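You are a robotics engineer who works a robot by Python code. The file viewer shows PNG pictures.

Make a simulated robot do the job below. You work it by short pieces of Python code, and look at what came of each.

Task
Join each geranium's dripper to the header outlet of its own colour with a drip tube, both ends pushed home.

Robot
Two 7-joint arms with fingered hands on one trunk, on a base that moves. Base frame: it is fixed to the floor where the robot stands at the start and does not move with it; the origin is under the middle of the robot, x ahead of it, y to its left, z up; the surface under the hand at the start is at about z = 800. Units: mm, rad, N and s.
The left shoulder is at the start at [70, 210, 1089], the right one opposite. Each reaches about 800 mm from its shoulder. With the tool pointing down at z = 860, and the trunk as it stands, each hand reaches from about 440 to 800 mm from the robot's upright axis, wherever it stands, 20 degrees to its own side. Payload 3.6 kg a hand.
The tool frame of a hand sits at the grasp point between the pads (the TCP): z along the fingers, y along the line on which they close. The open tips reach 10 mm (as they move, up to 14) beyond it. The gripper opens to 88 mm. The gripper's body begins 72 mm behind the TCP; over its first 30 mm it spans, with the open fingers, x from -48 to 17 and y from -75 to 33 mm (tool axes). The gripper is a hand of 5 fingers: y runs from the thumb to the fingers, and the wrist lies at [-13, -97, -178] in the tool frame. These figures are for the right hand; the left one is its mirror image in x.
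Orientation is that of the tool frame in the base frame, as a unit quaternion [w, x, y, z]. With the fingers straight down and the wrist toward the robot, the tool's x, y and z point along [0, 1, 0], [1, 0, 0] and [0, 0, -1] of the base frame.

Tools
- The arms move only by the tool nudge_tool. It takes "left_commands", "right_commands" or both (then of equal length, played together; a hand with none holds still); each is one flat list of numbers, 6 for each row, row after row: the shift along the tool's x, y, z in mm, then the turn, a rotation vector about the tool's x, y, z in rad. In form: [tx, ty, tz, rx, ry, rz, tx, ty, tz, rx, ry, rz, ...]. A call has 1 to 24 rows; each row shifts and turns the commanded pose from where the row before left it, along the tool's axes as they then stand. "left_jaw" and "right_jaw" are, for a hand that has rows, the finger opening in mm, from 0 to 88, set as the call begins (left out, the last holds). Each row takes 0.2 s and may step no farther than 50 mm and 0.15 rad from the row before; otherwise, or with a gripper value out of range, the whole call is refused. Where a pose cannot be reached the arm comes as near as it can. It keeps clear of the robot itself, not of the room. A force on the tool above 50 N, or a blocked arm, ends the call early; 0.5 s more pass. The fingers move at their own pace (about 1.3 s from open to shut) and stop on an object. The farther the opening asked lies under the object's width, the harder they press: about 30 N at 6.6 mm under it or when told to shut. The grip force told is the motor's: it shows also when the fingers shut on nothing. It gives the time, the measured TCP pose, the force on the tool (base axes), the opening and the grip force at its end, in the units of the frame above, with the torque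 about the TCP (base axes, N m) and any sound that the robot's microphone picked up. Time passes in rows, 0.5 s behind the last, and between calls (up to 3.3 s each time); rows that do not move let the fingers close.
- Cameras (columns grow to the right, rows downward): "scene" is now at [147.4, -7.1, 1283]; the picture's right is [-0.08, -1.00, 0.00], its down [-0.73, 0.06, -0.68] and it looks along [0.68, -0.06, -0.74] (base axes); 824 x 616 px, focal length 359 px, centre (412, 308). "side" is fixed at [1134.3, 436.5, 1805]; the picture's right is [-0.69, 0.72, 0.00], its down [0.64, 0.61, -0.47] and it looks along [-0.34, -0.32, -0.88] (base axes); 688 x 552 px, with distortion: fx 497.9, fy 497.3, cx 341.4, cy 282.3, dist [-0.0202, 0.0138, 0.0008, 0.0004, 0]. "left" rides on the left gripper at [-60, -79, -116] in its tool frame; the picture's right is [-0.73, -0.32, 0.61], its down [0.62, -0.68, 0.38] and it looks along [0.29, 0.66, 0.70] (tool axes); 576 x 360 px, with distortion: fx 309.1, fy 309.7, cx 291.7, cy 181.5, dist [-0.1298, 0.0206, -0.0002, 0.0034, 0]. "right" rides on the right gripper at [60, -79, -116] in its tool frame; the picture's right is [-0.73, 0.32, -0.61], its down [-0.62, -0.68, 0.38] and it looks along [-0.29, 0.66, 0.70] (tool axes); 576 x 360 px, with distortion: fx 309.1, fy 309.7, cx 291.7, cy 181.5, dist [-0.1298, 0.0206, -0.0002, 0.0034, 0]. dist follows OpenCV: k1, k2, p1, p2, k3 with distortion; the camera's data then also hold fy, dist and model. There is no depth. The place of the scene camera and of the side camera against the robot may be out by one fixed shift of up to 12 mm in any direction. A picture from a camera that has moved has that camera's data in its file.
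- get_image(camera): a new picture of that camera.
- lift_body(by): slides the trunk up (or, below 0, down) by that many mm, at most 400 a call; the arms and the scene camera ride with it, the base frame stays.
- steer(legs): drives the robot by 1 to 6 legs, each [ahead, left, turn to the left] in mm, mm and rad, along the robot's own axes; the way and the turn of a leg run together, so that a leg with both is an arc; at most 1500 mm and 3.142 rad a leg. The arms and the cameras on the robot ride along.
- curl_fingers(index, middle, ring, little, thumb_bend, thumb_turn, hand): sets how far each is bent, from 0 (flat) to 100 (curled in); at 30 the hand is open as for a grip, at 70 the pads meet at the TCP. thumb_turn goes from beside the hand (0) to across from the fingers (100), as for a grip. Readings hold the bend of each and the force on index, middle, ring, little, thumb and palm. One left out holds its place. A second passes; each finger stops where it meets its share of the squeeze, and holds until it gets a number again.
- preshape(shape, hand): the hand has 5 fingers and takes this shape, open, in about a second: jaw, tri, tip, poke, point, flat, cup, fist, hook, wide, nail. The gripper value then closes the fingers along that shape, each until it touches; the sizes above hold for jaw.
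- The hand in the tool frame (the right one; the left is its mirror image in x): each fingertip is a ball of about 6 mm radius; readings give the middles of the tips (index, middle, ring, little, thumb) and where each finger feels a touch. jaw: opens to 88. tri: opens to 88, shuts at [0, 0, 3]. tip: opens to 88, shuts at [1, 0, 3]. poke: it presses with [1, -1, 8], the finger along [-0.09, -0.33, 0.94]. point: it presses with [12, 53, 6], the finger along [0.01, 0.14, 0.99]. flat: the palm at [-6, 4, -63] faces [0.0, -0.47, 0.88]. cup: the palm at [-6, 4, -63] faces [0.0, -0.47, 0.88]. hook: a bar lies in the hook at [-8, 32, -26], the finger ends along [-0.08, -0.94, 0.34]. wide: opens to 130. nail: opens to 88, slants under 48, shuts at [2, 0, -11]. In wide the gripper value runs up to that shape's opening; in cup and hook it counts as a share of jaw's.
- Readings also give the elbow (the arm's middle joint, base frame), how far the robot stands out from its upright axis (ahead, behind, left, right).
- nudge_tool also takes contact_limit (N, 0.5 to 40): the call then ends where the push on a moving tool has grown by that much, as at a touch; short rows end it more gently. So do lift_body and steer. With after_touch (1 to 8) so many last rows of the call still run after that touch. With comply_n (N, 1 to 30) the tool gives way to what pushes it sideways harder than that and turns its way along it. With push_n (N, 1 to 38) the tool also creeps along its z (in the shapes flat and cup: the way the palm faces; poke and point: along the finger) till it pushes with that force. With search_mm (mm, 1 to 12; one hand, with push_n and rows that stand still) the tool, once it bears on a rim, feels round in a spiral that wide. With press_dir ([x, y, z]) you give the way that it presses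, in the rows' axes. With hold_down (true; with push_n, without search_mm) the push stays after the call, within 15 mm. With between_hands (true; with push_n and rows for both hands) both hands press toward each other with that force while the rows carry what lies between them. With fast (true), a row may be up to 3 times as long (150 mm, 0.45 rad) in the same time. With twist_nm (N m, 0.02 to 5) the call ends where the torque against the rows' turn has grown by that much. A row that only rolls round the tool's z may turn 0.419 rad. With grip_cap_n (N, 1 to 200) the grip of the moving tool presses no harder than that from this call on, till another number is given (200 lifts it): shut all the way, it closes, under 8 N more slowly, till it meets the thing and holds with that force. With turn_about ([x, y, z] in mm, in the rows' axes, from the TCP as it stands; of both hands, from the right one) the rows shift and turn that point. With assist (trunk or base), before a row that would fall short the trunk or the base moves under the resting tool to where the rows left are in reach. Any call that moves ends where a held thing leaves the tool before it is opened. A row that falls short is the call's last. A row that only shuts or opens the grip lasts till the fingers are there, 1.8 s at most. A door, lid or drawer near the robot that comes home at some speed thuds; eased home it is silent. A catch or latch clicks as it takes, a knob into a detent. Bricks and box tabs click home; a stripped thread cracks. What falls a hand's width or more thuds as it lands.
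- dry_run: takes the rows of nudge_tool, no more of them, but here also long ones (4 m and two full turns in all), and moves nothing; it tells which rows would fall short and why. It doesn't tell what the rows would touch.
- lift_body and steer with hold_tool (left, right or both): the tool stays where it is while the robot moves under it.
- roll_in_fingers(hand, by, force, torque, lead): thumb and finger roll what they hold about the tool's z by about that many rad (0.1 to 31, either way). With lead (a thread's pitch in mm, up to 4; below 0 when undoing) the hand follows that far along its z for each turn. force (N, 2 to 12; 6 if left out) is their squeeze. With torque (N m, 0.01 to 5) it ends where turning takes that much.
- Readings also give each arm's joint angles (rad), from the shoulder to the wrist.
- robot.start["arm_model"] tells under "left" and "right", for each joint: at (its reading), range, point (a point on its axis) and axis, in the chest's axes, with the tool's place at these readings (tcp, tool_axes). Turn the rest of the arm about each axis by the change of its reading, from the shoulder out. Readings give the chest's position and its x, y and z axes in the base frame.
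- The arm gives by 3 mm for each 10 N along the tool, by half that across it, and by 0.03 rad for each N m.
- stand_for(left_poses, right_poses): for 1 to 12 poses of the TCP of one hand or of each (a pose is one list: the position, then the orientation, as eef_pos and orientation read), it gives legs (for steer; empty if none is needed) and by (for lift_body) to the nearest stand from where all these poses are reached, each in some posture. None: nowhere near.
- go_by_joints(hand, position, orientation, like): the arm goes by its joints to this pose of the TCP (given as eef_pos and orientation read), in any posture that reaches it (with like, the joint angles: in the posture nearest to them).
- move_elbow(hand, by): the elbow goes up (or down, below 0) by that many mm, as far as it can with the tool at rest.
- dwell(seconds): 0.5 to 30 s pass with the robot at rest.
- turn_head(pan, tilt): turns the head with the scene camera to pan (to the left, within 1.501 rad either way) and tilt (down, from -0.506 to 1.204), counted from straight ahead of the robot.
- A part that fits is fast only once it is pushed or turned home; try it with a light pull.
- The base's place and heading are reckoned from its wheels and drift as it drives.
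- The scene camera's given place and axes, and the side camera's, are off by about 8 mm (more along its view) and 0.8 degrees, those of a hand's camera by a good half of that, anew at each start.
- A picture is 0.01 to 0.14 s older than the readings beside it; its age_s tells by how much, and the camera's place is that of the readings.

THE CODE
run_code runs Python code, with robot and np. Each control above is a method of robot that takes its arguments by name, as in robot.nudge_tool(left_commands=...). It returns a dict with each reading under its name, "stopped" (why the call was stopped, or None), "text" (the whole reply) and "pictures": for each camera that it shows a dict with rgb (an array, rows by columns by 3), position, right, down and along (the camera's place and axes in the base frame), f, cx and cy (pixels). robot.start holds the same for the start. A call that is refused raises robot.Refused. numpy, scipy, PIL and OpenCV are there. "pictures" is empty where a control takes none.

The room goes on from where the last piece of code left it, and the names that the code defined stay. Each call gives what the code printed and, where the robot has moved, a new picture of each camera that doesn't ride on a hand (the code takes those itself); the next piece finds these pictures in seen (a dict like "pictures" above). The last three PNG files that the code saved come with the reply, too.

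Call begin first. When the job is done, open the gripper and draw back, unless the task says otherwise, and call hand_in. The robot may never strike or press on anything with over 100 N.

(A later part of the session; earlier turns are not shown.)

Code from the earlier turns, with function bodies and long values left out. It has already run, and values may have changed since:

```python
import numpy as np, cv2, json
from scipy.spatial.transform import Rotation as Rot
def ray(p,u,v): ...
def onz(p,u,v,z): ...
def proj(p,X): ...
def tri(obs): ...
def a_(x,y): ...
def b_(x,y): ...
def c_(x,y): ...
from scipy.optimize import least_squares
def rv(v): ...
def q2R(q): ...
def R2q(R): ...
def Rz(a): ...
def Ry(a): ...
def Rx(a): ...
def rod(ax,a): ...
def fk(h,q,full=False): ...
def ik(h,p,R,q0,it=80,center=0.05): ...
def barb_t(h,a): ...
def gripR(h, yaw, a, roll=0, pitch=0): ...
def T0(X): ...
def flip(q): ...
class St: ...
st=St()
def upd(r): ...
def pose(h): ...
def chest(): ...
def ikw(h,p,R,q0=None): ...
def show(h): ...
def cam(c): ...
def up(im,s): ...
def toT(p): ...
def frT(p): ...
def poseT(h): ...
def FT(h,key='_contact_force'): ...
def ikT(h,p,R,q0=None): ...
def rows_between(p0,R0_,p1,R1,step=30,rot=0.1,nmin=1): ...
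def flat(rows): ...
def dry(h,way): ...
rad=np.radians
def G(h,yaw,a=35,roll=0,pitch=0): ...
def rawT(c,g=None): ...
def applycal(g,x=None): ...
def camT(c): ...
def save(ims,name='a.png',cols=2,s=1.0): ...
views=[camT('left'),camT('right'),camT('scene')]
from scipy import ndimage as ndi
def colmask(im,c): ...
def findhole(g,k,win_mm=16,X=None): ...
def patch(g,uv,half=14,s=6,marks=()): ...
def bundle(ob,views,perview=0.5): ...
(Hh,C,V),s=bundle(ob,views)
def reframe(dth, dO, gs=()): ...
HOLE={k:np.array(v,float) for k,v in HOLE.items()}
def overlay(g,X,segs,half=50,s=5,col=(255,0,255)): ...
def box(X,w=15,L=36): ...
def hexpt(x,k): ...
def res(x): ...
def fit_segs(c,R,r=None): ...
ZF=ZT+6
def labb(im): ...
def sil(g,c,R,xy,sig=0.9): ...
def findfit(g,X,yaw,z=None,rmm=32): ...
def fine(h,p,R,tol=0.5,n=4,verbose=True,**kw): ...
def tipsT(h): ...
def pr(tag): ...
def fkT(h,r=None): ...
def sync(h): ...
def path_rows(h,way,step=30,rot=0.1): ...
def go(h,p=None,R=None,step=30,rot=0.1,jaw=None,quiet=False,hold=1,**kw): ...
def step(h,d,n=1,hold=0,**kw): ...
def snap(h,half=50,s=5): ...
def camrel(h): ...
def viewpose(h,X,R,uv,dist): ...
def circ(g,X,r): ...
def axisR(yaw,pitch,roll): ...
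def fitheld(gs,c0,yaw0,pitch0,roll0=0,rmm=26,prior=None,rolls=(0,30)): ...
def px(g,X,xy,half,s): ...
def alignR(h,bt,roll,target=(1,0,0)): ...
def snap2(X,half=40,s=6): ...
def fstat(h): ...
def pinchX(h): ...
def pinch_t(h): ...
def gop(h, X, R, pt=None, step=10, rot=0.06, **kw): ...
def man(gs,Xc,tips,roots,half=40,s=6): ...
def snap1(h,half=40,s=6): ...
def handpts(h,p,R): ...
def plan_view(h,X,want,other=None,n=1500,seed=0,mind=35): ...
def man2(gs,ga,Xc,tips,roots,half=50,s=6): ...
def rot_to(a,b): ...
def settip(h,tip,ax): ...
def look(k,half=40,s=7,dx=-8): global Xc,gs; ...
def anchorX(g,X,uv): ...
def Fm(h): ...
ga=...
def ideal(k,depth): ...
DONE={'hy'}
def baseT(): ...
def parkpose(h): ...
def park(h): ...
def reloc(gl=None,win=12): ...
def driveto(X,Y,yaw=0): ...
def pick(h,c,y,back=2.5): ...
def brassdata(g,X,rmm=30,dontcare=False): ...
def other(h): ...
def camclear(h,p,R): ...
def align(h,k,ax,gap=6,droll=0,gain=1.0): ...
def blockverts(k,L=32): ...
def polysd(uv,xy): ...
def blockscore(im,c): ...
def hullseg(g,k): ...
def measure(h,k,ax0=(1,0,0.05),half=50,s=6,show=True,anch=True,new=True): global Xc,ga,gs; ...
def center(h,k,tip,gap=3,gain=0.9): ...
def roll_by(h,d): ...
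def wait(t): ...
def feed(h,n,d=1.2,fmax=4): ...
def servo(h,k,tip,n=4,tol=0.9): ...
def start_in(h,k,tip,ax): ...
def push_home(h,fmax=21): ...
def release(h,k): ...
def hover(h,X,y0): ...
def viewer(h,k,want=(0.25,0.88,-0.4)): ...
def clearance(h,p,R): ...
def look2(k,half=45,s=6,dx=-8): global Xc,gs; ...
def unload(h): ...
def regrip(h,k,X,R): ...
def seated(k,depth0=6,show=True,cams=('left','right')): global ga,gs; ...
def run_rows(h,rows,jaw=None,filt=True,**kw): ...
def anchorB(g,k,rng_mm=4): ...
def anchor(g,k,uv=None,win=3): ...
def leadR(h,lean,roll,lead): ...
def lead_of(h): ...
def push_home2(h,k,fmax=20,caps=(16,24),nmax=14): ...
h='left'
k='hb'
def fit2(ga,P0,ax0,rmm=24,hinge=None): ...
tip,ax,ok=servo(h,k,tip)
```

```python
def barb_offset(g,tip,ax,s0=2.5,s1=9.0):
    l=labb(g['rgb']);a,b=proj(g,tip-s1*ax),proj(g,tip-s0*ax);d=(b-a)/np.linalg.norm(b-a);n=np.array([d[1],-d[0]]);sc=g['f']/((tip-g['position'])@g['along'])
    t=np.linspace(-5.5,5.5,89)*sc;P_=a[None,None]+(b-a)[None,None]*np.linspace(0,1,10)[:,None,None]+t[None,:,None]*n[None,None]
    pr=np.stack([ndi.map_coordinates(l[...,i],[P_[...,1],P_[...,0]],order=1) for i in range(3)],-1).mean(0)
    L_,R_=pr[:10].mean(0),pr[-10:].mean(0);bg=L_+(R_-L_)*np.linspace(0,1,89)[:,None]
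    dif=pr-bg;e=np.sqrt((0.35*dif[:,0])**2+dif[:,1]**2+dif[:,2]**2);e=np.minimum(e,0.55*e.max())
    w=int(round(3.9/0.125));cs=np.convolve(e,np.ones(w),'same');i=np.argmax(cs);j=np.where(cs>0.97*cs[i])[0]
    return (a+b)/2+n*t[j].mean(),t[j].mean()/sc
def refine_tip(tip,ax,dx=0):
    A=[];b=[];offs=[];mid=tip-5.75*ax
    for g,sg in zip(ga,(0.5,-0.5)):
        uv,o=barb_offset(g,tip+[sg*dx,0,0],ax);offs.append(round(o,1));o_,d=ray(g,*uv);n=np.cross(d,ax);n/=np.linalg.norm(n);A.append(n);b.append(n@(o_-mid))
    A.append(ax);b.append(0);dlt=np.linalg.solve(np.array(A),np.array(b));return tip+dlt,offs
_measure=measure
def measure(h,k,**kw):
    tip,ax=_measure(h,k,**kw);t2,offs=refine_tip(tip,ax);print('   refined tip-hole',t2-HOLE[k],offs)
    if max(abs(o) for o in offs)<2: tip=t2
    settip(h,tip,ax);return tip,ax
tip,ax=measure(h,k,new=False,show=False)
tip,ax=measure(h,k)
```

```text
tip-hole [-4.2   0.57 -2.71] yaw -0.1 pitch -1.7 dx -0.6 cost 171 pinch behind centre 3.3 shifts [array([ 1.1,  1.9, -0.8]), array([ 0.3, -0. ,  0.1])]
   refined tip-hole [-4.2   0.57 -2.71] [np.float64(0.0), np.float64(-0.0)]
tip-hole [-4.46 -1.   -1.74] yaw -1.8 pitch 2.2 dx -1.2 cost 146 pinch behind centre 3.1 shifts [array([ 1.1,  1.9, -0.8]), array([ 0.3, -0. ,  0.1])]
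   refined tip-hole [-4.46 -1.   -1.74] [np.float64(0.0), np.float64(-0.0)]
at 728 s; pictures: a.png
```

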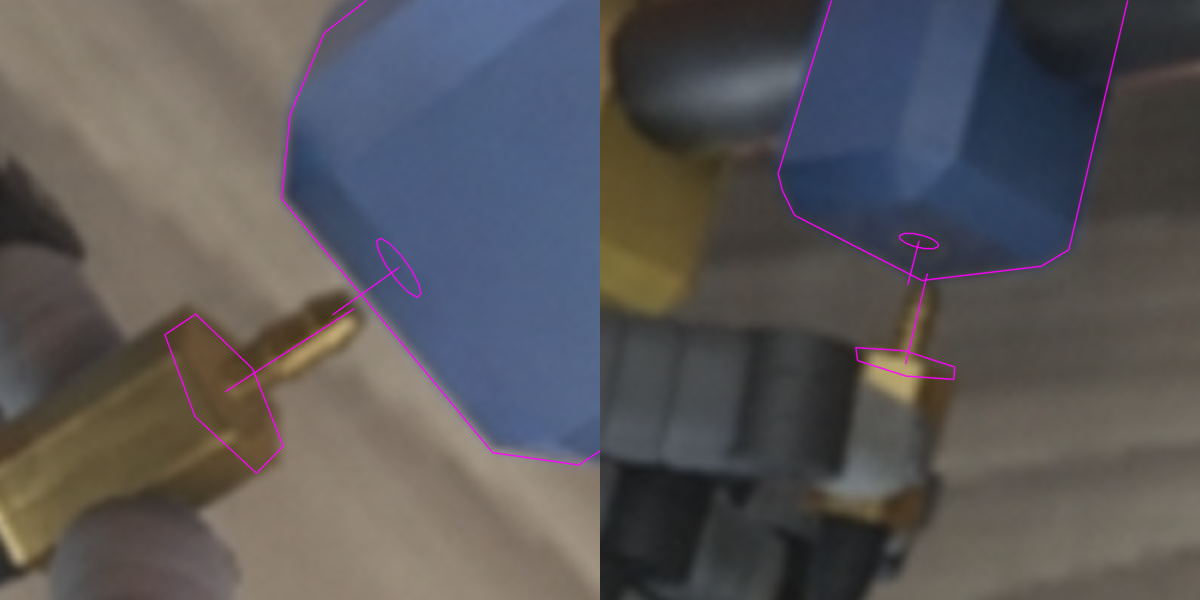

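```python
print([barb_offset(g,tip+np.array([0,1,1.]),ax)[1] for g in ga])
step(h,[-3,0,0]);roll_by(h,-5);wait(5)
tip,ax=measure(h,k,show=False);wait(2);tip,ax=measure(h,k,show=False)
if ax[0]<np.cos(rad(4)): align(h,k,ax,gap=7,droll=0,gain=0.8);wait(2);tip,ax=measure(h,k,show=False)
tip,ax,ok=servo(h,k,tip,tol=1.0)
if ok and ax[0]>np.cos(rad(7)): start_in(h,k,tip,ax);fstat(h);print(lead_of(h));look2(k)
```

```text
[np.float64(-0.6249999999999999), np.float64(-1.375)]
tip-hole [-8.16  0.04 -2.51] yaw -2.1 pitch 2.2 dx -0.2 cost 112 pinch behind centre 2.4 shifts [array([ 1.2, -0.5, -0.2]), array([ 0.3, -0.1,  0. ])]
   refined tip-hole [-8.17  0.05 -2.44] [np.float64(0.0), np.float64(0.1)]
tip-hole [-8.27 -0.04 -2.24] yaw -2.2 pitch 3.0 dx -0.2 cost 119 pinch behind centre 2.3 shifts [array([ 1.2, -0.5, -0.2]), array([ 0.3, -0.1,  0.1])]
   refined tip-hole [-8.27 -0.04 -2.24] [np.float64(0.0), np.float64(0.0)]
tip-hole [-4.96 -0.78  0.59] yaw -3.9 pitch 5.5 dx -0.9 cost 114 pinch behind centre 3.7 shifts [array([-0. ,  0.1, -0. ]), array([ 0.3, -0.1,  0.1])]
   refined tip-hole [-4.96 -0.78  0.59] [np.float64(0.0), np.float64(0.0)]
-0.3/-0.9 F[0.0, -0.0, -0.1] | 0.9/-0.2 F[-0.3, -0.3, -0.3] | 2.1/1.6 F[-1.2, 0.4, -0.4] | 3.3/2.4 F[-2.6, 0.3, -0.7] | 4.5/3.3 F[-4.3, 0.2, -0.6]
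open 5.4 grip 8.4 ff [9.0, 0.0, 8.4] tips [[-3.2, 7.1, -10.5], [6.6, -1.5, -49.8], [-1.1, -12.4, -11.0]] touch [[-1.8, 4.2, -10.3], None, [-1.8, -7.7, -11.5]] F [-4.48  0.57 -0.6 ] pos [ -23.82 -164.62  840.9 ]
-1.1541537303511191
at 748 s; pictures: scene, side, a.png
```

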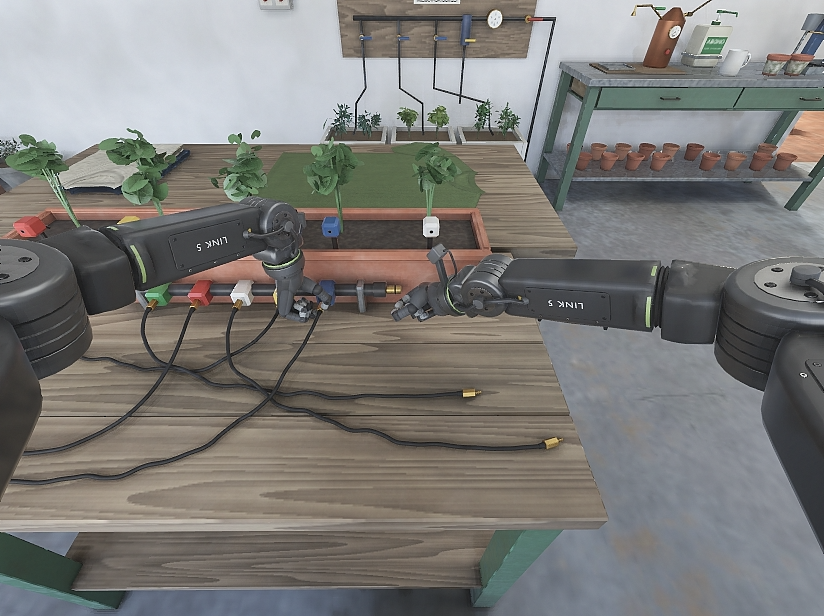

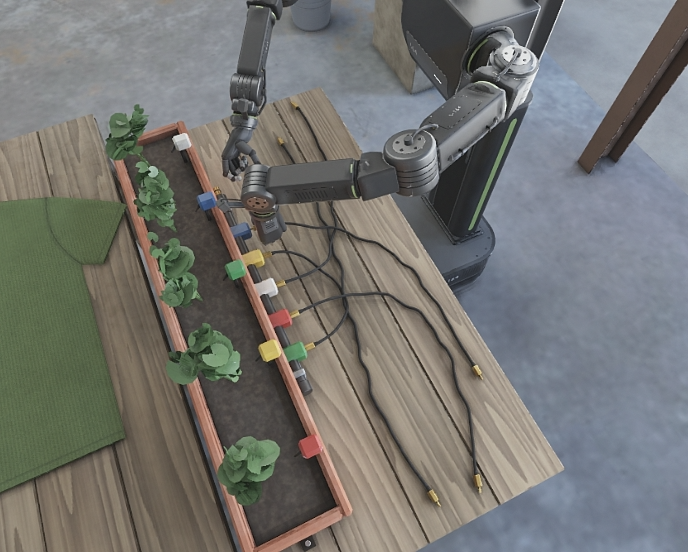

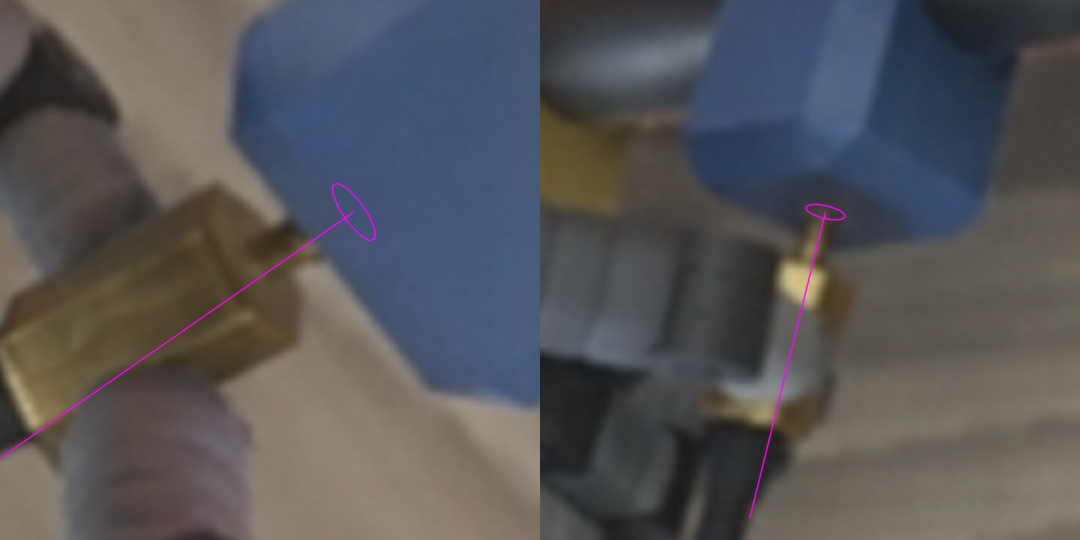

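```python
def lean_by(h,d):
    p,R=st.cmd[h];best=None
    for sg in(1,-1):
        R1=R@Ry(sg*rad(d))
        if (R1[0,2]-R[0,2])*d>0: best=R1
    pt=pinch_t(h);X=p+R@pt;w=Rot.from_matrix(R.T@best).as_rotvec();n=int(np.ceil(np.linalg.norm(w)/0.04))
    way=[(X-R@rv(w*i/n)@pt,R@rv(w*i/n)) for i in range(1,n+1)]
    run_rows(h,path_rows(h,way,50,0.15)+[np.zeros(6)]*3,filt=False);print('leaned',Fm(h),pinchX(h)-HOLE[k],camclear(h,*st.cmd[h]))
step(h,[0,-1.3,0.5],hold=2,filt=False,jaw=0,grip_cap_n=12);feed(h,2,1.2,6)
lean_by(h,24);fstat(h)
xs,(cf,Rf)=seated(k,5)
```

```text
5.7/5.2 F[-5.6, 1.7, -1.9] | 6.9/4.1 F[-6.8, 1.0, -1.0]
leaned [-1.81 -1.18 -3.63] [-18.08   0.73  -1.71] (array([  -1.95, -130.02,  989.33]), np.float64(62.926667067949936))
open 5.4 grip 11.9 ff [13.8, 0.0, 10.3] tips [[-6.4, 8.3, -10.0], [6.6, -1.5, -49.8], [-1.5, -11.0, -10.8]] touch [[-6.2, 3.9, -9.4], None, [-3.0, -7.0, -11.0]] F [-2.07 -1.31 -4.  ] pos [ -17.26 -165.91  839.7 ]
depth 6.4 yaw -4.3 pitch -0.6 roll 16 off [ 0.22 -0.56] cost 52
at 753 s; pictures: scene, side, a.png
```

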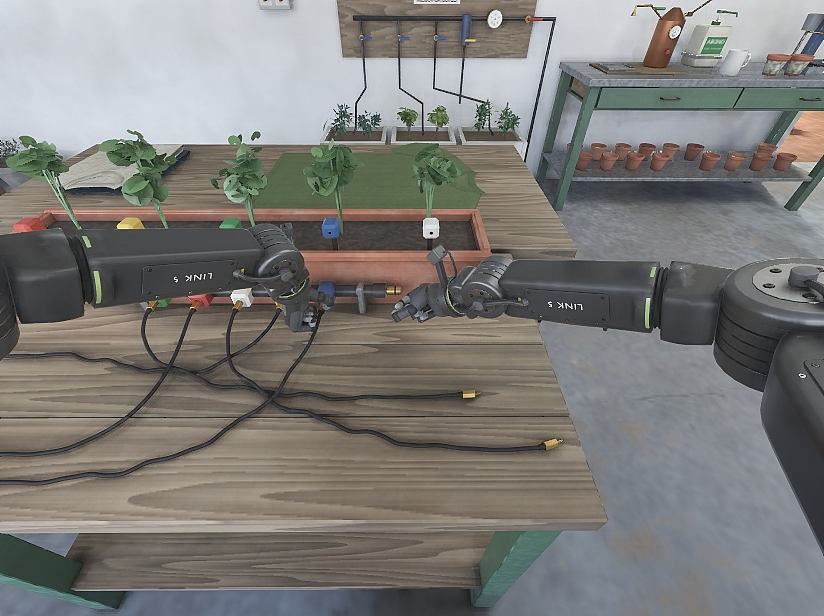

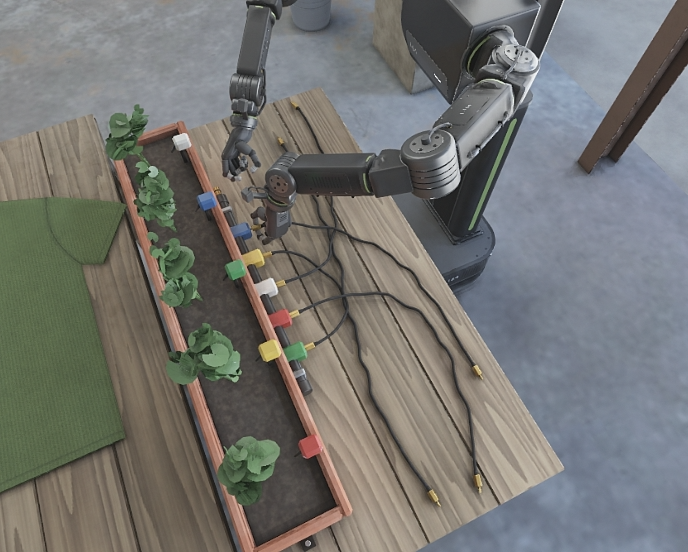

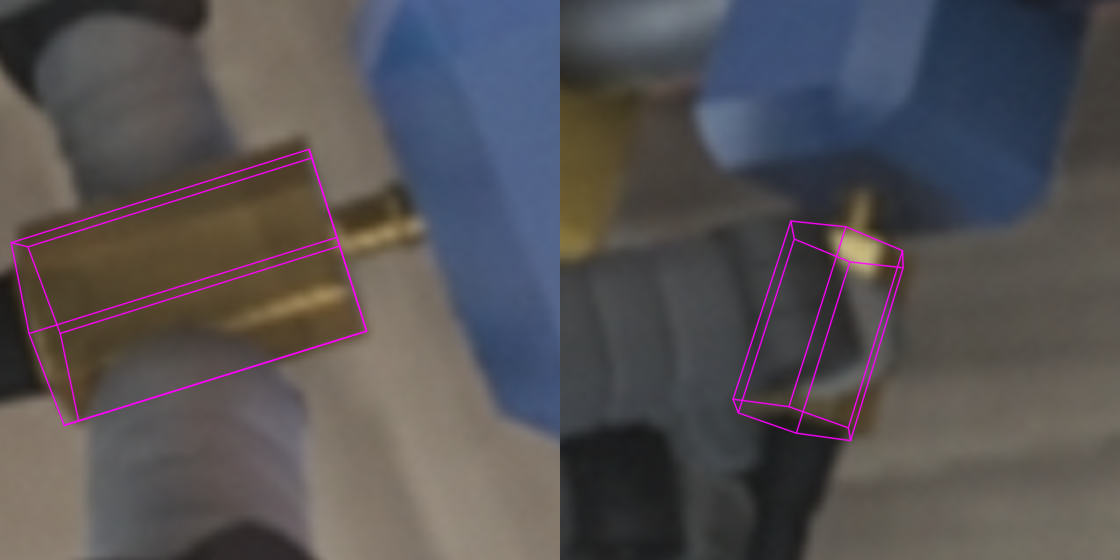

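```python
def thumbroll(h):
    R=st.cmd[h][1];return np.degrees(np.arctan2(-R[2,1],abs(R[1,1])))
def null_lat(h,n=3):
    for i in range(n):
        F=Fm(h)
        if np.linalg.norm(F[1:])<1.2:break
        step(h,[0,*np.clip(F[1:]*0.45,-1,1)],hold=3,filt=False)
    print('lat',Fm(h))
def finish(h,k,roll=None,lean=28,lead=8):
    unload(h);roll=thumbroll(h) if roll is None else roll
    step(h,[0,0,0],n=4,jaw=24,filt=False)
    Rg=leadR(h,lean,roll,lead);print('roll %.0f'%roll,ikT(h,HOLE[k]+[-2,0,-10],Rg)[1:3])
    gop(h,HOLE[k]+[-23,0,0]-2*Rg[:,2],Rg,step=2,rot=0.03,contact_limit=3)
    xs,(cf,Rf)=seated(k,6)
    if not(3.5<xs[0]<10): print('depth odd');return False
    Xb=cf-3.5*Rf[:,0];regrip(h,k,Xb+0.7*Rg[:,2],Rg)
    e=(HOLE[k]-Xb)*[0,1,1];step(h,e*0.6,n=2,hold=3,filt=False);null_lat(h)
    st.x0=st.cmd[h][0][0]-xs[0]
    if push_home2(h,k): release(h,k);DONE.add(k);return True
    seated(k,7);return False
finish(h,k)
```

```text
unloaded [-0.11 -0.76 -3.91] [ -18.25 -159.35  848.9 ]
roll 44 (np.float64(2.8319833104282124e-13), np.float64(0.47892001394768413))
depth 6.1 yaw -2.4 pitch 3.3 roll 7 off [ 0.06 -0.45] cost 25
open 5.1 grip 4.1 ff [5.8, 0.1, 4.9] tips [[-2.6, 7.6, -9.7], [6.8, -2.6, -46.4], [-2.5, -12.3, -11.2]] touch [[-1.9, 3.9, -9.6], None, [-3.0, -9.2, -11.5]] F [ 0.    0.85 -0.2 ] pos [ -17.94 -166.38  839.7 ]
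[ -20.37 -160.54  848.71] [-0.37  0.63  0.23]
lat [-3.64  0.36  0.28]
x-19.4 F[-3.3, -0.6, 1.3] lead -0.8 | x-18.7 F[-5.5, 0.2, 1.8] lead -0.5 | x-18.5 F[-6.7, 0.1, 1.3] lead -0.5 | x-19.9 F[-8.8, -0.1, 1.2] lead -0.4 | x-16.6 F[-11.0, 0.2, 1.1] lead -1.7 | x-16.6 F[-12.4, 0.2, 0.5] lead -1.9 | x-17.4 F[-13.1, 0.1, 2.5] lead -1.8 | x-15.7 F[-13.5, 0.5, 0.5] lead -1.4 | x-15.7 F[-14.6, -0.3, 1.3] lead -1.8 | x-13.5 F[-15.1, -0.3, 1.2] lead -1.2 | x-13.4 F[-15.2, 1.0, 1.6] lead -1.7 | x-12.4 F[-14.8, 0.2, 0.9] lead -1.5 | x-12.8 F[-14.3, 1.2, -0.5] lead -2.6 | x-12.2 F[-15.0, 1.4, 0.5] lead -2.8
open 0.0 grip 30.6 ff [30.7, 0.0, 31.6] tips [[-3.3, 5.5, -10.3], [7.0, -2.0, -48.8], [7.8, -7.7, -14.5]] touch [[-2.4, 2.8, -10.2], None, [5.7, -4.9, -12.8]] F [-15.53   0.72   0.9 ] pos [  -6.17 -164.44  839.1 ]
depth 5.1 yaw 1.6 pitch 1.6 roll 11 off [-0.32  0.08] cost 130
at 777 s; pictures: scene, side, a.png
```

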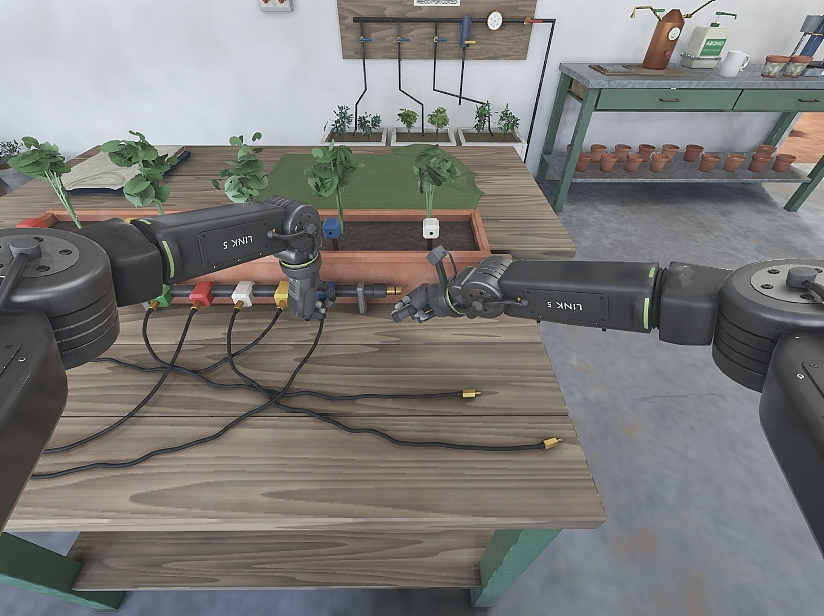

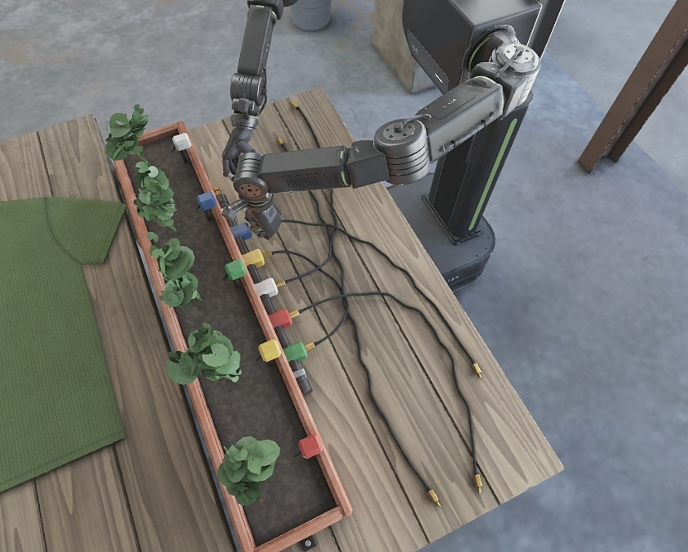

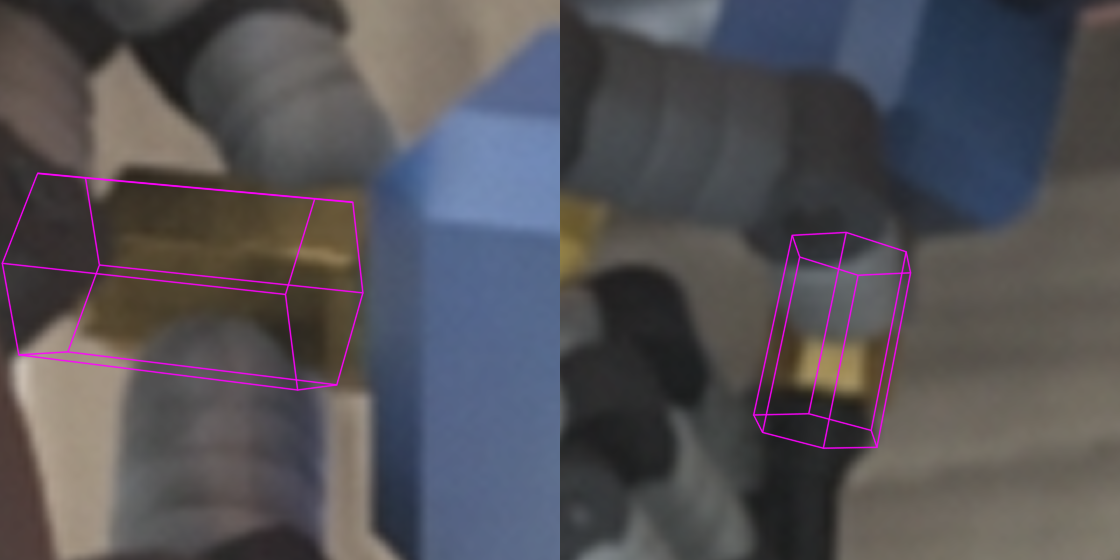

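```python
print(camclear(h,*st.cmd[h]),lead_of(h))
step(h,[0,0,0],n=2,jaw=0,grip_cap_n=14,filt=False);unload(h)
step(h,[0,0,0],n=4,jaw=24,filt=False)
Rg=leadR(h,25,40,5)
gop(h,HOLE[k]+[-32,0,0]-3*Rg[:,2],Rg,step=2,rot=0.03,contact_limit=3)
xs,(cf,Rf)=seated(k,9)
def shoulder_grip(h,k,cf,Rf,Rg):
    Xb=cf-16.5*Rf[:,0];regrip(h,k,Xb+0.7*Rg[:,2],Rg)
    e=(HOLE[k]-Xb)*[0,1,1];step(h,e*0.6,n=2,hold=3,filt=False);print(e,Fm(h),lead_of(h))
if 6<xs[0]<11.5: shoulder_grip(h,k,cf,Rf,Rg);look2(k,dx=-14)
```

```text
(array([  42.3 , -110.02,  976.15]), np.float64(55.54378158293042)) -2.8304110956517636
unloaded [1.56 2.   2.03] [ -12.33 -161.43  849.72]
depth 9.5 yaw 1.0 pitch 5.0 roll 10 off [ 0.18 -0.37] cost 15
open 2.3 grip 9.9 ff [7.2, 0.0, 7.2] tips [[-3.3, 4.4, -10.0], [7.1, -3.1, -48.5], [-1.5, -10.0, -11.8]] touch [[-4.8, 0.1, -11.4], None, [-3.3, -7.3, -11.9]] F [-0.28 -0.96  0.2 ] pos [ -27.31 -168.16  837.2 ]
[ -29.55 -163.09  847.28] [-0.31 -0.18  0.08]
[0.   0.41 3.18] [-1.36  0.33 -0.47] -1.257200684062262
at 794 s; pictures: scene, side, a.png
```

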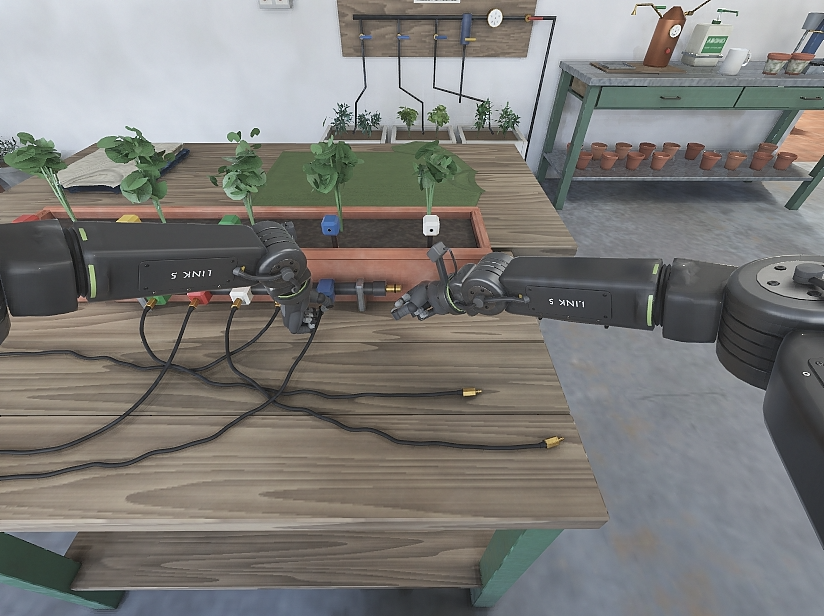

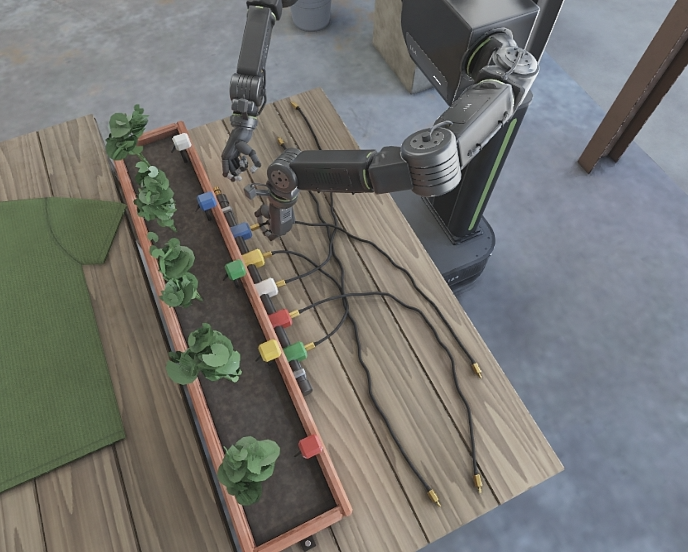

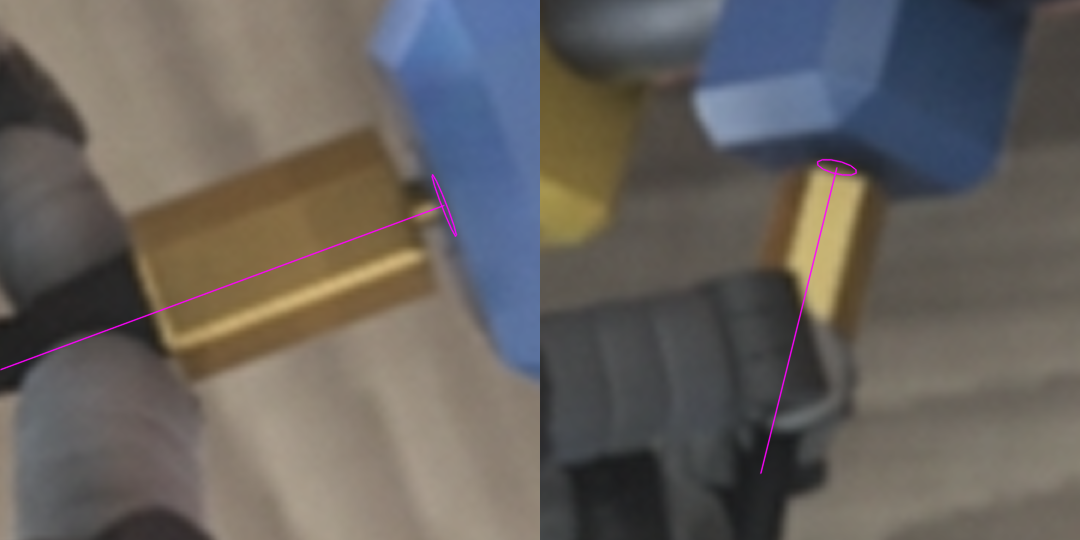

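```python
def push_sh(h,k,fmax=21,nmax=16,cap=12):
    out=[];s=False
    step(h,[0,0,0],hold=2,filt=False,jaw=0,grip_cap_n=cap)
    for i in range(nmax):
        F=Fm(h);lat=np.clip(np.sign(F[1:])*np.clip(np.abs(F[1:])-1.5,0,None)*0.25,-0.4,0.4)
        r=step(h,[1.2,*lat],hold=3,filt=False);F=Fm(h);s='snap' in r['text'];T=tipsT(h)
        out.append('x%.1f F%s ld%.1f w%.1f'%(pinchX(h)[0]-HOLE[k][0],F.round(1).tolist(),lead_of(h),np.linalg.norm(T[0]-T[4])))
        if s or r['stopped'] or -F[0]>fmax or pinchX(h)[0]-HOLE[k][0]>-12:break
    print(' | '.join(out));fstat(h)
    if s: feed(h,2,1.0,fmax=15)
    return s
step(h,[0,0.5,1.0],hold=2,filt=False)
st.x0=st.cmd[h][0][0]-9.5
if push_sh(h,k): release(h,k);DONE.add(k)
else: look2(k,dx=-14)
```

```text
> heard: snap
x-30.5 F[-4.0, -0.8, -1.6] ld-1.9 w15.2 | x-30.3 F[-7.7, -0.7, -1.5] ld-1.9 w15.2 | x-30.2 F[-7.9, -0.8, -2.2] ld-1.9 w15.2 | x-30.1 F[-9.5, -0.6, -2.0] ld-2.4 w15.7 | x-28.4 F[-10.1, 0.5, -1.4] ld-2.2 w14.9 | x-26.9 F[-11.9, 0.9, -1.7] ld-2.2 w14.9
open 2.0 grip 12.0 ff [14.1, 0.0, 12.9] tips [[-2.7, 4.9, -9.8], [7.2, -2.0, -49.0], [-0.3, -9.5, -12.8]] touch [[-4.1, 2.2, -9.8], None, [-2.3, -6.0, -10.8]] F [-11.53   1.14  -2.3 ] pos [ -23.63 -164.87  838.9 ]
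17.7/12.8 F[-11.7, 0.5, -2.3] | 18.7/13.0 F[-12.3, 0.6, -1.7]
pull 12.9:-8.2 12.5:-5.1 12.4:-2.7 13.0:-0.3 11.8:2.6
at 812 s; pictures: scene, side, a.png
```

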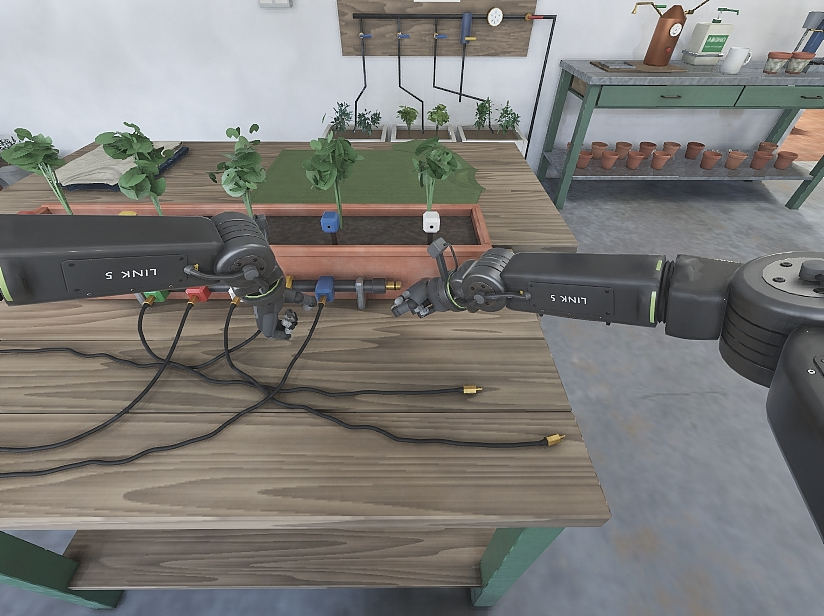

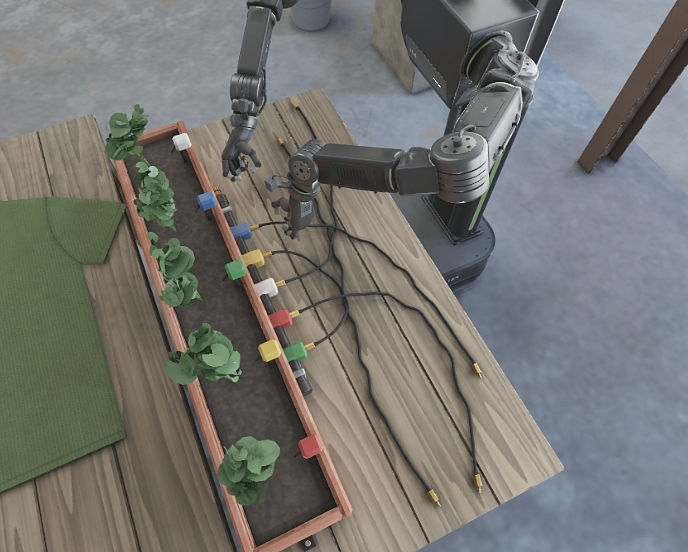

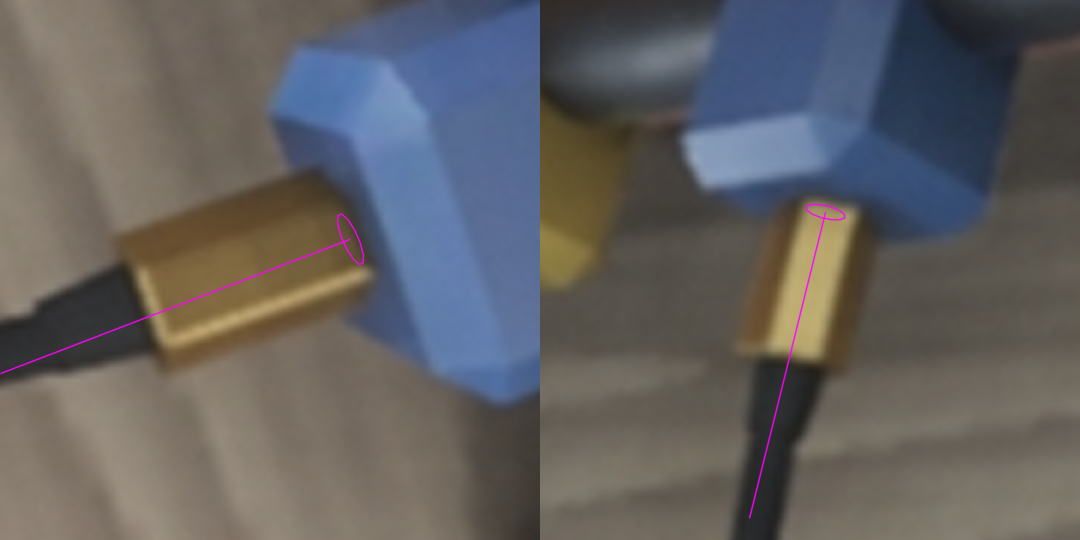

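```python
xs,_=seated(k,12)
```

```text
depth 12.6 yaw -2.3 pitch 3.2 roll 7 off [ 0.04 -0.08] cost 19
at 812 s; pictures: a.png
```

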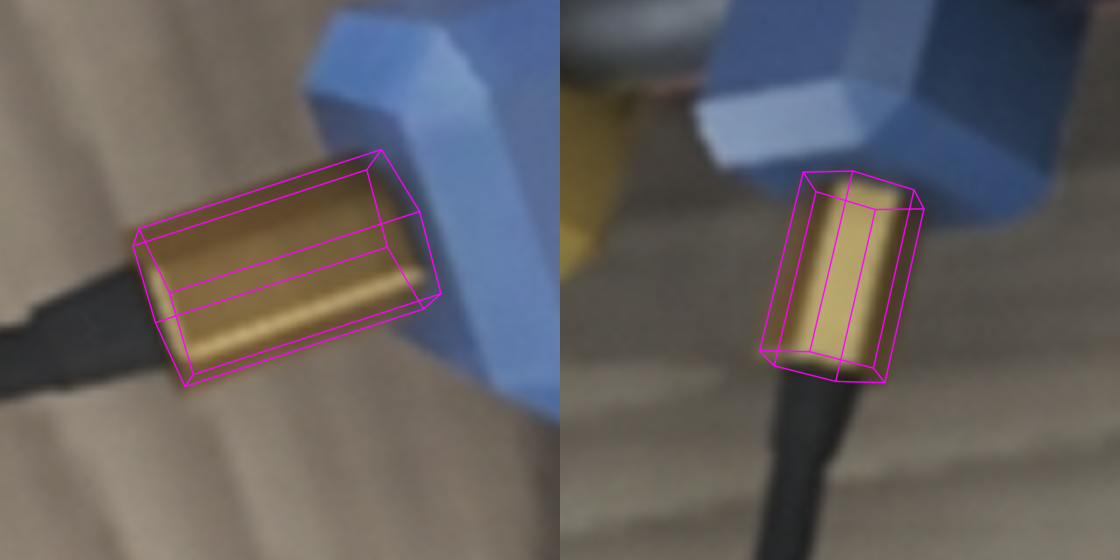

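```python
park('left');park('right')
def edge_overlay(g,X,lines,half=70,s=4):
    return overlay(g,X,[np.array([[x,X[1]-d,z] for d in np.linspace(-90,90,9)]) for x,z in lines],half,s)
ims=[]
for i,Y in[(10,200),(7,150),(6,150)]:
    g=applycal(views[i],st.cal[views[i]['name']]+V[i]);ims.append(edge_overlay(g,np.array([45,Y,925.]),[(40,930),(40,915),(55,930)]))
save(ims,'a.png',cols=3,s=0.9)
b,_=baseT()
for lean in(10,25):
  for roll in(50,70,90,105):
    o=[]
    for (x,y) in[(675,100),(675,200),(690,150)]:
        R=G('left',0,lean,roll);q,e,mg,pts=ik('left',np.array([x,y,-120.])-R@[0,0,-11],R,st.r['left_joint angles']);o.append('%.0f/%.2f'%(e,mg))
    print(lean,roll,o,'cam',(R@(st.rel['left'][0]+[0,0,11])).round(),'elbow',pts[3].round())
```

```text
right at [-218.43 -583.75 1039.9 ] err [-2.25 -4.29 -0.1 ] 0.005 F [ 0.41  0.05 -0.2 ] open 26.3 grip 0.1
10 50 ['0/0.20', '0/0.16', '0/0.13'] cam [ 46.  38. 133.] elbow [362. 269.  71.]
10 70 ['0/0.30', '0/0.18', '0/0.18'] cam [ 46.  81. 112.] elbow [358. 301.  46.]
10 90 ['0/0.34', '0/0.11', '0/0.15'] cam [ 46. 115.  78.] elbow [358. 313.   9.]
10 105 ['0/0.31', '6/0.00', '0/0.04'] cam [ 46. 131.  45.] elbow [361. 301. -26.]
25 50 ['0/0.39', '0/0.37', '0/0.37'] cam [ 15.  44. 138.] elbow [344. 321.  79.]
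25 70 ['0/0.54', '0/0.47', '0/0.49'] cam [ 15.  89. 115.] elbow [335. 356.  46.]
25 90 ['0/0.68', '0/0.51', '0/0.56'] cam [ 15. 123.  78.] elbow [328. 373.  15.]
25 105 ['0/0.71', '0/0.48', '0/0.55'] cam [ 15. 139.  43.] elbow [327. 376. -11.]
at 822 s; pictures: scene, side, a.png
```

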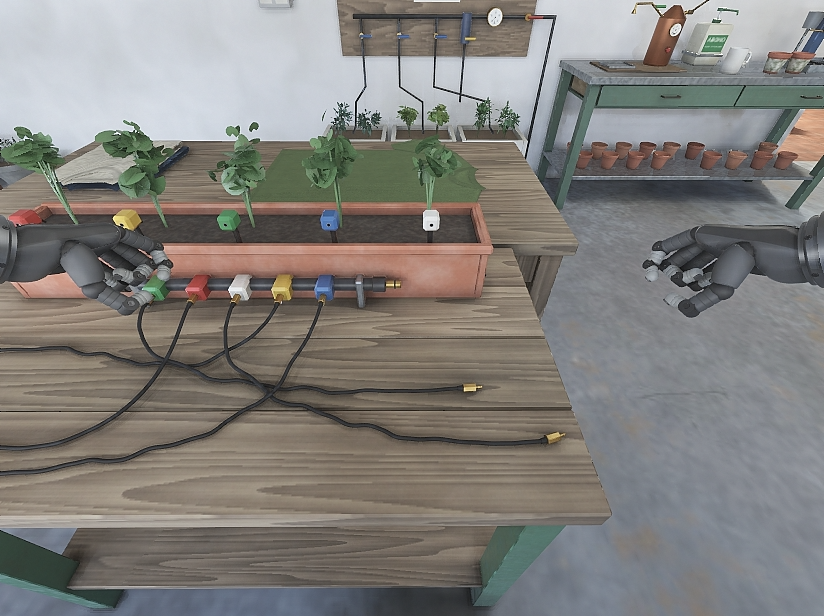

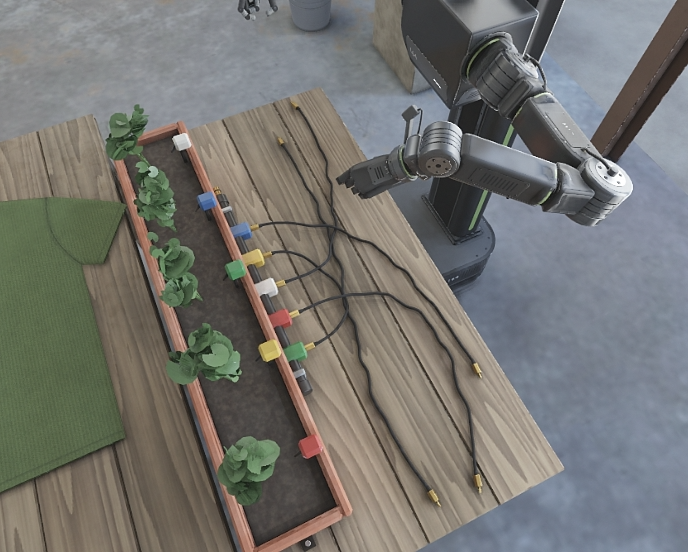

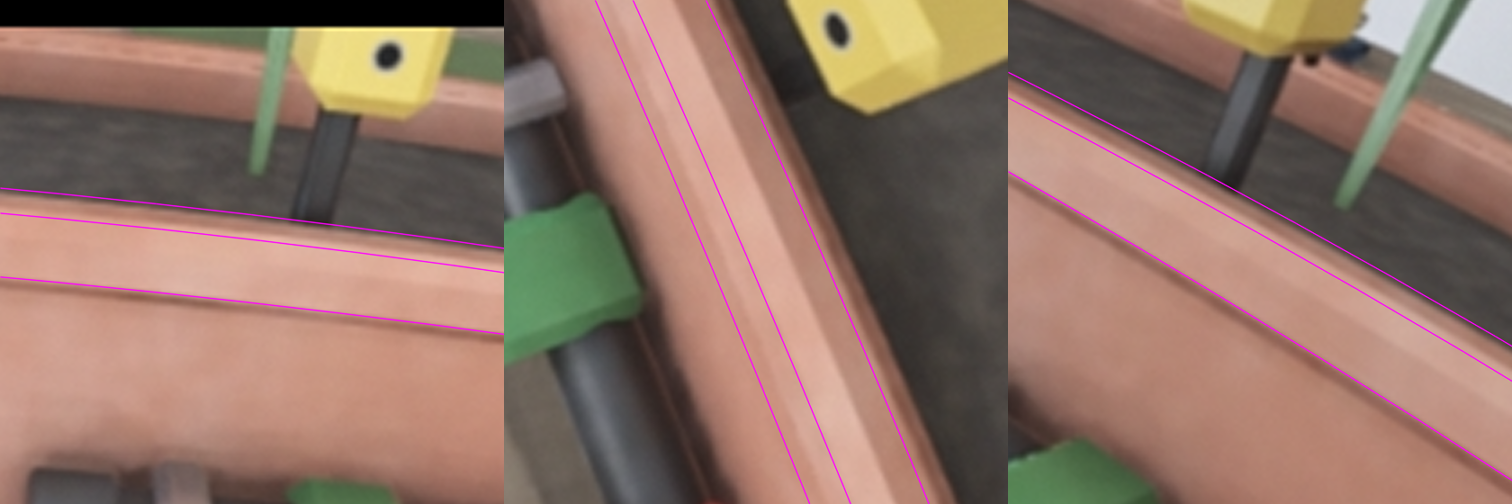

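```python
g=camT('scene');X=onz(g,553,439,ZF);print(X)
driveto(-705,-500);reloc()
h='left';c,y,im=hover(h,X,-75)
res_=pick(h,c,y,back=3);ims=[im];snap1(h);save(ims,'a.png')
```

```text
[-263.63 -527.31  806.3 ]
reloc [-2.08  1.53] deg 0.08 n [3, 0, 3] bad 2
reloc [ 0.02 -0.14] deg 0.08 n [3, 2, 3] bad 0
base (array([-705.29, -504.21]), np.float64(-0.00974890833500025))
seen [-260.3  -525.57  806.3 ] -73.3 7
refined [-262.82 -524.5   806.3 ] -72.8 19
STOPPED: stopped in row 9 (left hand): the force on the tool changed by as much as was asked; the commanded pose now lies on the row's line, as far along as the tool got
down [ 1.56  2.95 -0.51]
open 9.1 grip 5.3 ff [3.6, 0.0, 3.6] tips [[-3.2, 8.8, -10.6], [7.1, -2.1, -48.5], [-0.7, -12.5, -11.8]] touch [[-2.6, 4.3, -12.5], None, [-3.0, -8.4, -10.8]] F [ 0.43 -0.59  0.  ] pos [-262.12 -520.81  808.9 ]
open 7.3 grip 8.8 ff [7.3, 0.0, 7.2] tips [[-2.9, 7.9, -10.9], [7.2, -2.0, -48.9], [-0.7, -12.5, -11.8]] touch [[-3.5, 5.1, -13.0], None, [-3.0, -8.0, -10.5]] F [-0.07  0.19 -0.7 ] pos [-262.17 -520.94  808.8 ]
at 839 s; pictures: scene, side, a.png
```

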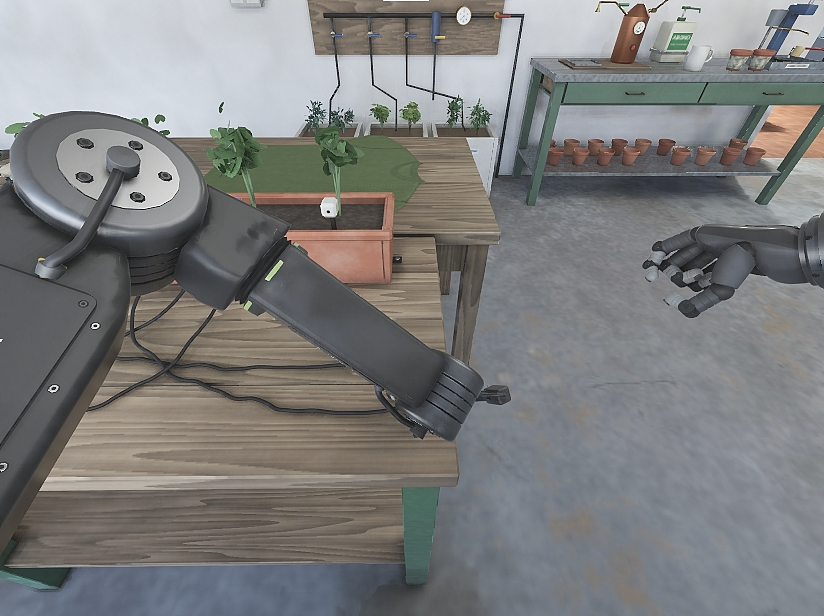

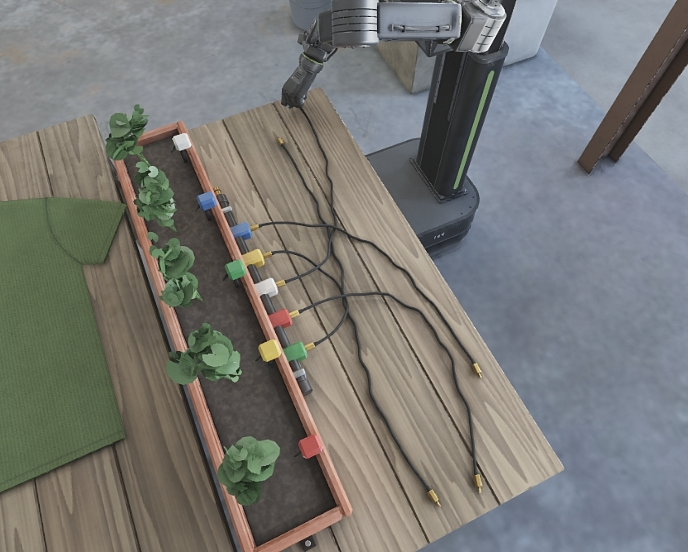

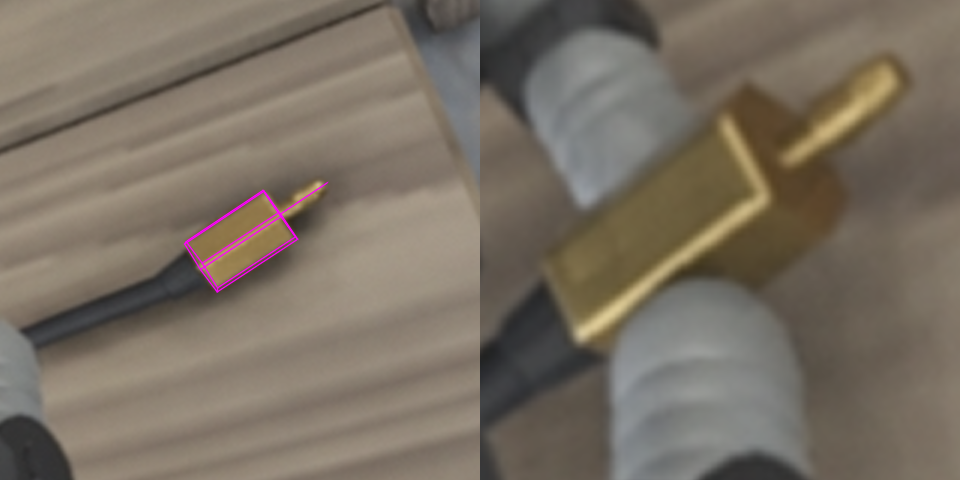

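```python
_bd=brassdata
def brassdata(g,X,rmm=30,dontcare=False):
    xy,sco,w=_bd(g,X,rmm,dontcare)
    if getattr(st,'care',None) is not None:
        P0,ax0=st.care;a,b=proj(g,P0+14*ax0),proj(g,P0+24*ax0);w=np.where((xy-a)@(b-a)>0,1.0,w)
    return xy,sco,w
_f2=fit2
def fit2(ga,P0,ax0,rmm=24,hinge=None):
    st.care=(P0,ax0)
    try: return _f2(ga,P0,ax0,rmm,hinge)
    finally: st.care=None
def camclear(h,p,R):
    c=p+R@st.rel[h][0];d=[]
    for kk in('dr','dy','dg','db','dw'):
        lo=HOLE[kk]+[0,-15,-15];hi=HOLE[kk]+[32,15,15];d.append(np.linalg.norm(np.maximum(0,np.maximum(lo-c,c-hi))))
    if c[2]>1000:d.append(125-c[0])
    return c,min(d)
k='dw'
for X,R in [([-235,-495,870],G(h,-65,18,22)),([-175,-455,925],G(h,-45,22,48))]:
    r=gop(h,X,R,step=12)
    if r['stopped']:break
fstat(h)
if not r['stopped']:
    driveto(-638,-500);reloc()
    for X,R in [([-60,-400,960],G(h,-18,24,62)),([-5,-360,969],G(h,0,25,68))]:
        r=gop(h,X,R,step=12)
        if r['stopped']:break
    fstat(h)
    viewer(h,k,(0.25,0.9,-0.35));tip,ax=measure(h,k)
```

```text
open 7.0 grip 9.4 ff [7.4, 0.0, 7.1] tips [[-2.9, 7.9, -10.9], [7.2, -2.0, -48.9], [-0.7, -12.5, -11.8]] touch [[-2.3, 5.2, -11.5], None, [-3.0, -7.3, -11.4]] F [-0.18  0.79  0.5 ] pos [-177.91 -461.94  914.2 ]
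reloc [-15.64  -2.18] deg 2.06 n [0, 1, 1] bad 1
reloc [-5.65 -0.48] deg 0.96 n [0, 1, 1] bad 1
base (array([-643.98, -461.03]), np.float64(-0.044409582837405426))
open 7.6 grip 9.2 ff [7.6, 0.1, 7.4] tips [[-5.1, 7.4, -11.1], [7.2, -2.0, -48.9], [-4.4, -11.6, -11.9]] touch [[-4.7, 3.9, -11.6], None, [-4.8, -7.7, -12.7]] F [-0.59 -0.81  0.3 ] pos [  -4.03 -370.35  962.5 ]
view [ -38.66 -470.15  952.37] [ 0.4   0.78 -0.48] (80, 65, 36, array([126., 150.]), 238, 19) mg 0.81
tip-hole [-32.69   4.38   5.83] yaw 9.1 pitch 7.6 dx 1.3 cost 111 pinch behind centre 1.0 shifts [array([-0.7, -1.3,  0.6]), array([-2. ,  1.4,  0.3])]
   refined tip-hole [-32.69   4.31   5.95] [np.float64(-0.1), np.float64(0.1)]
at 861 s; pictures: scene, side, a.png
```

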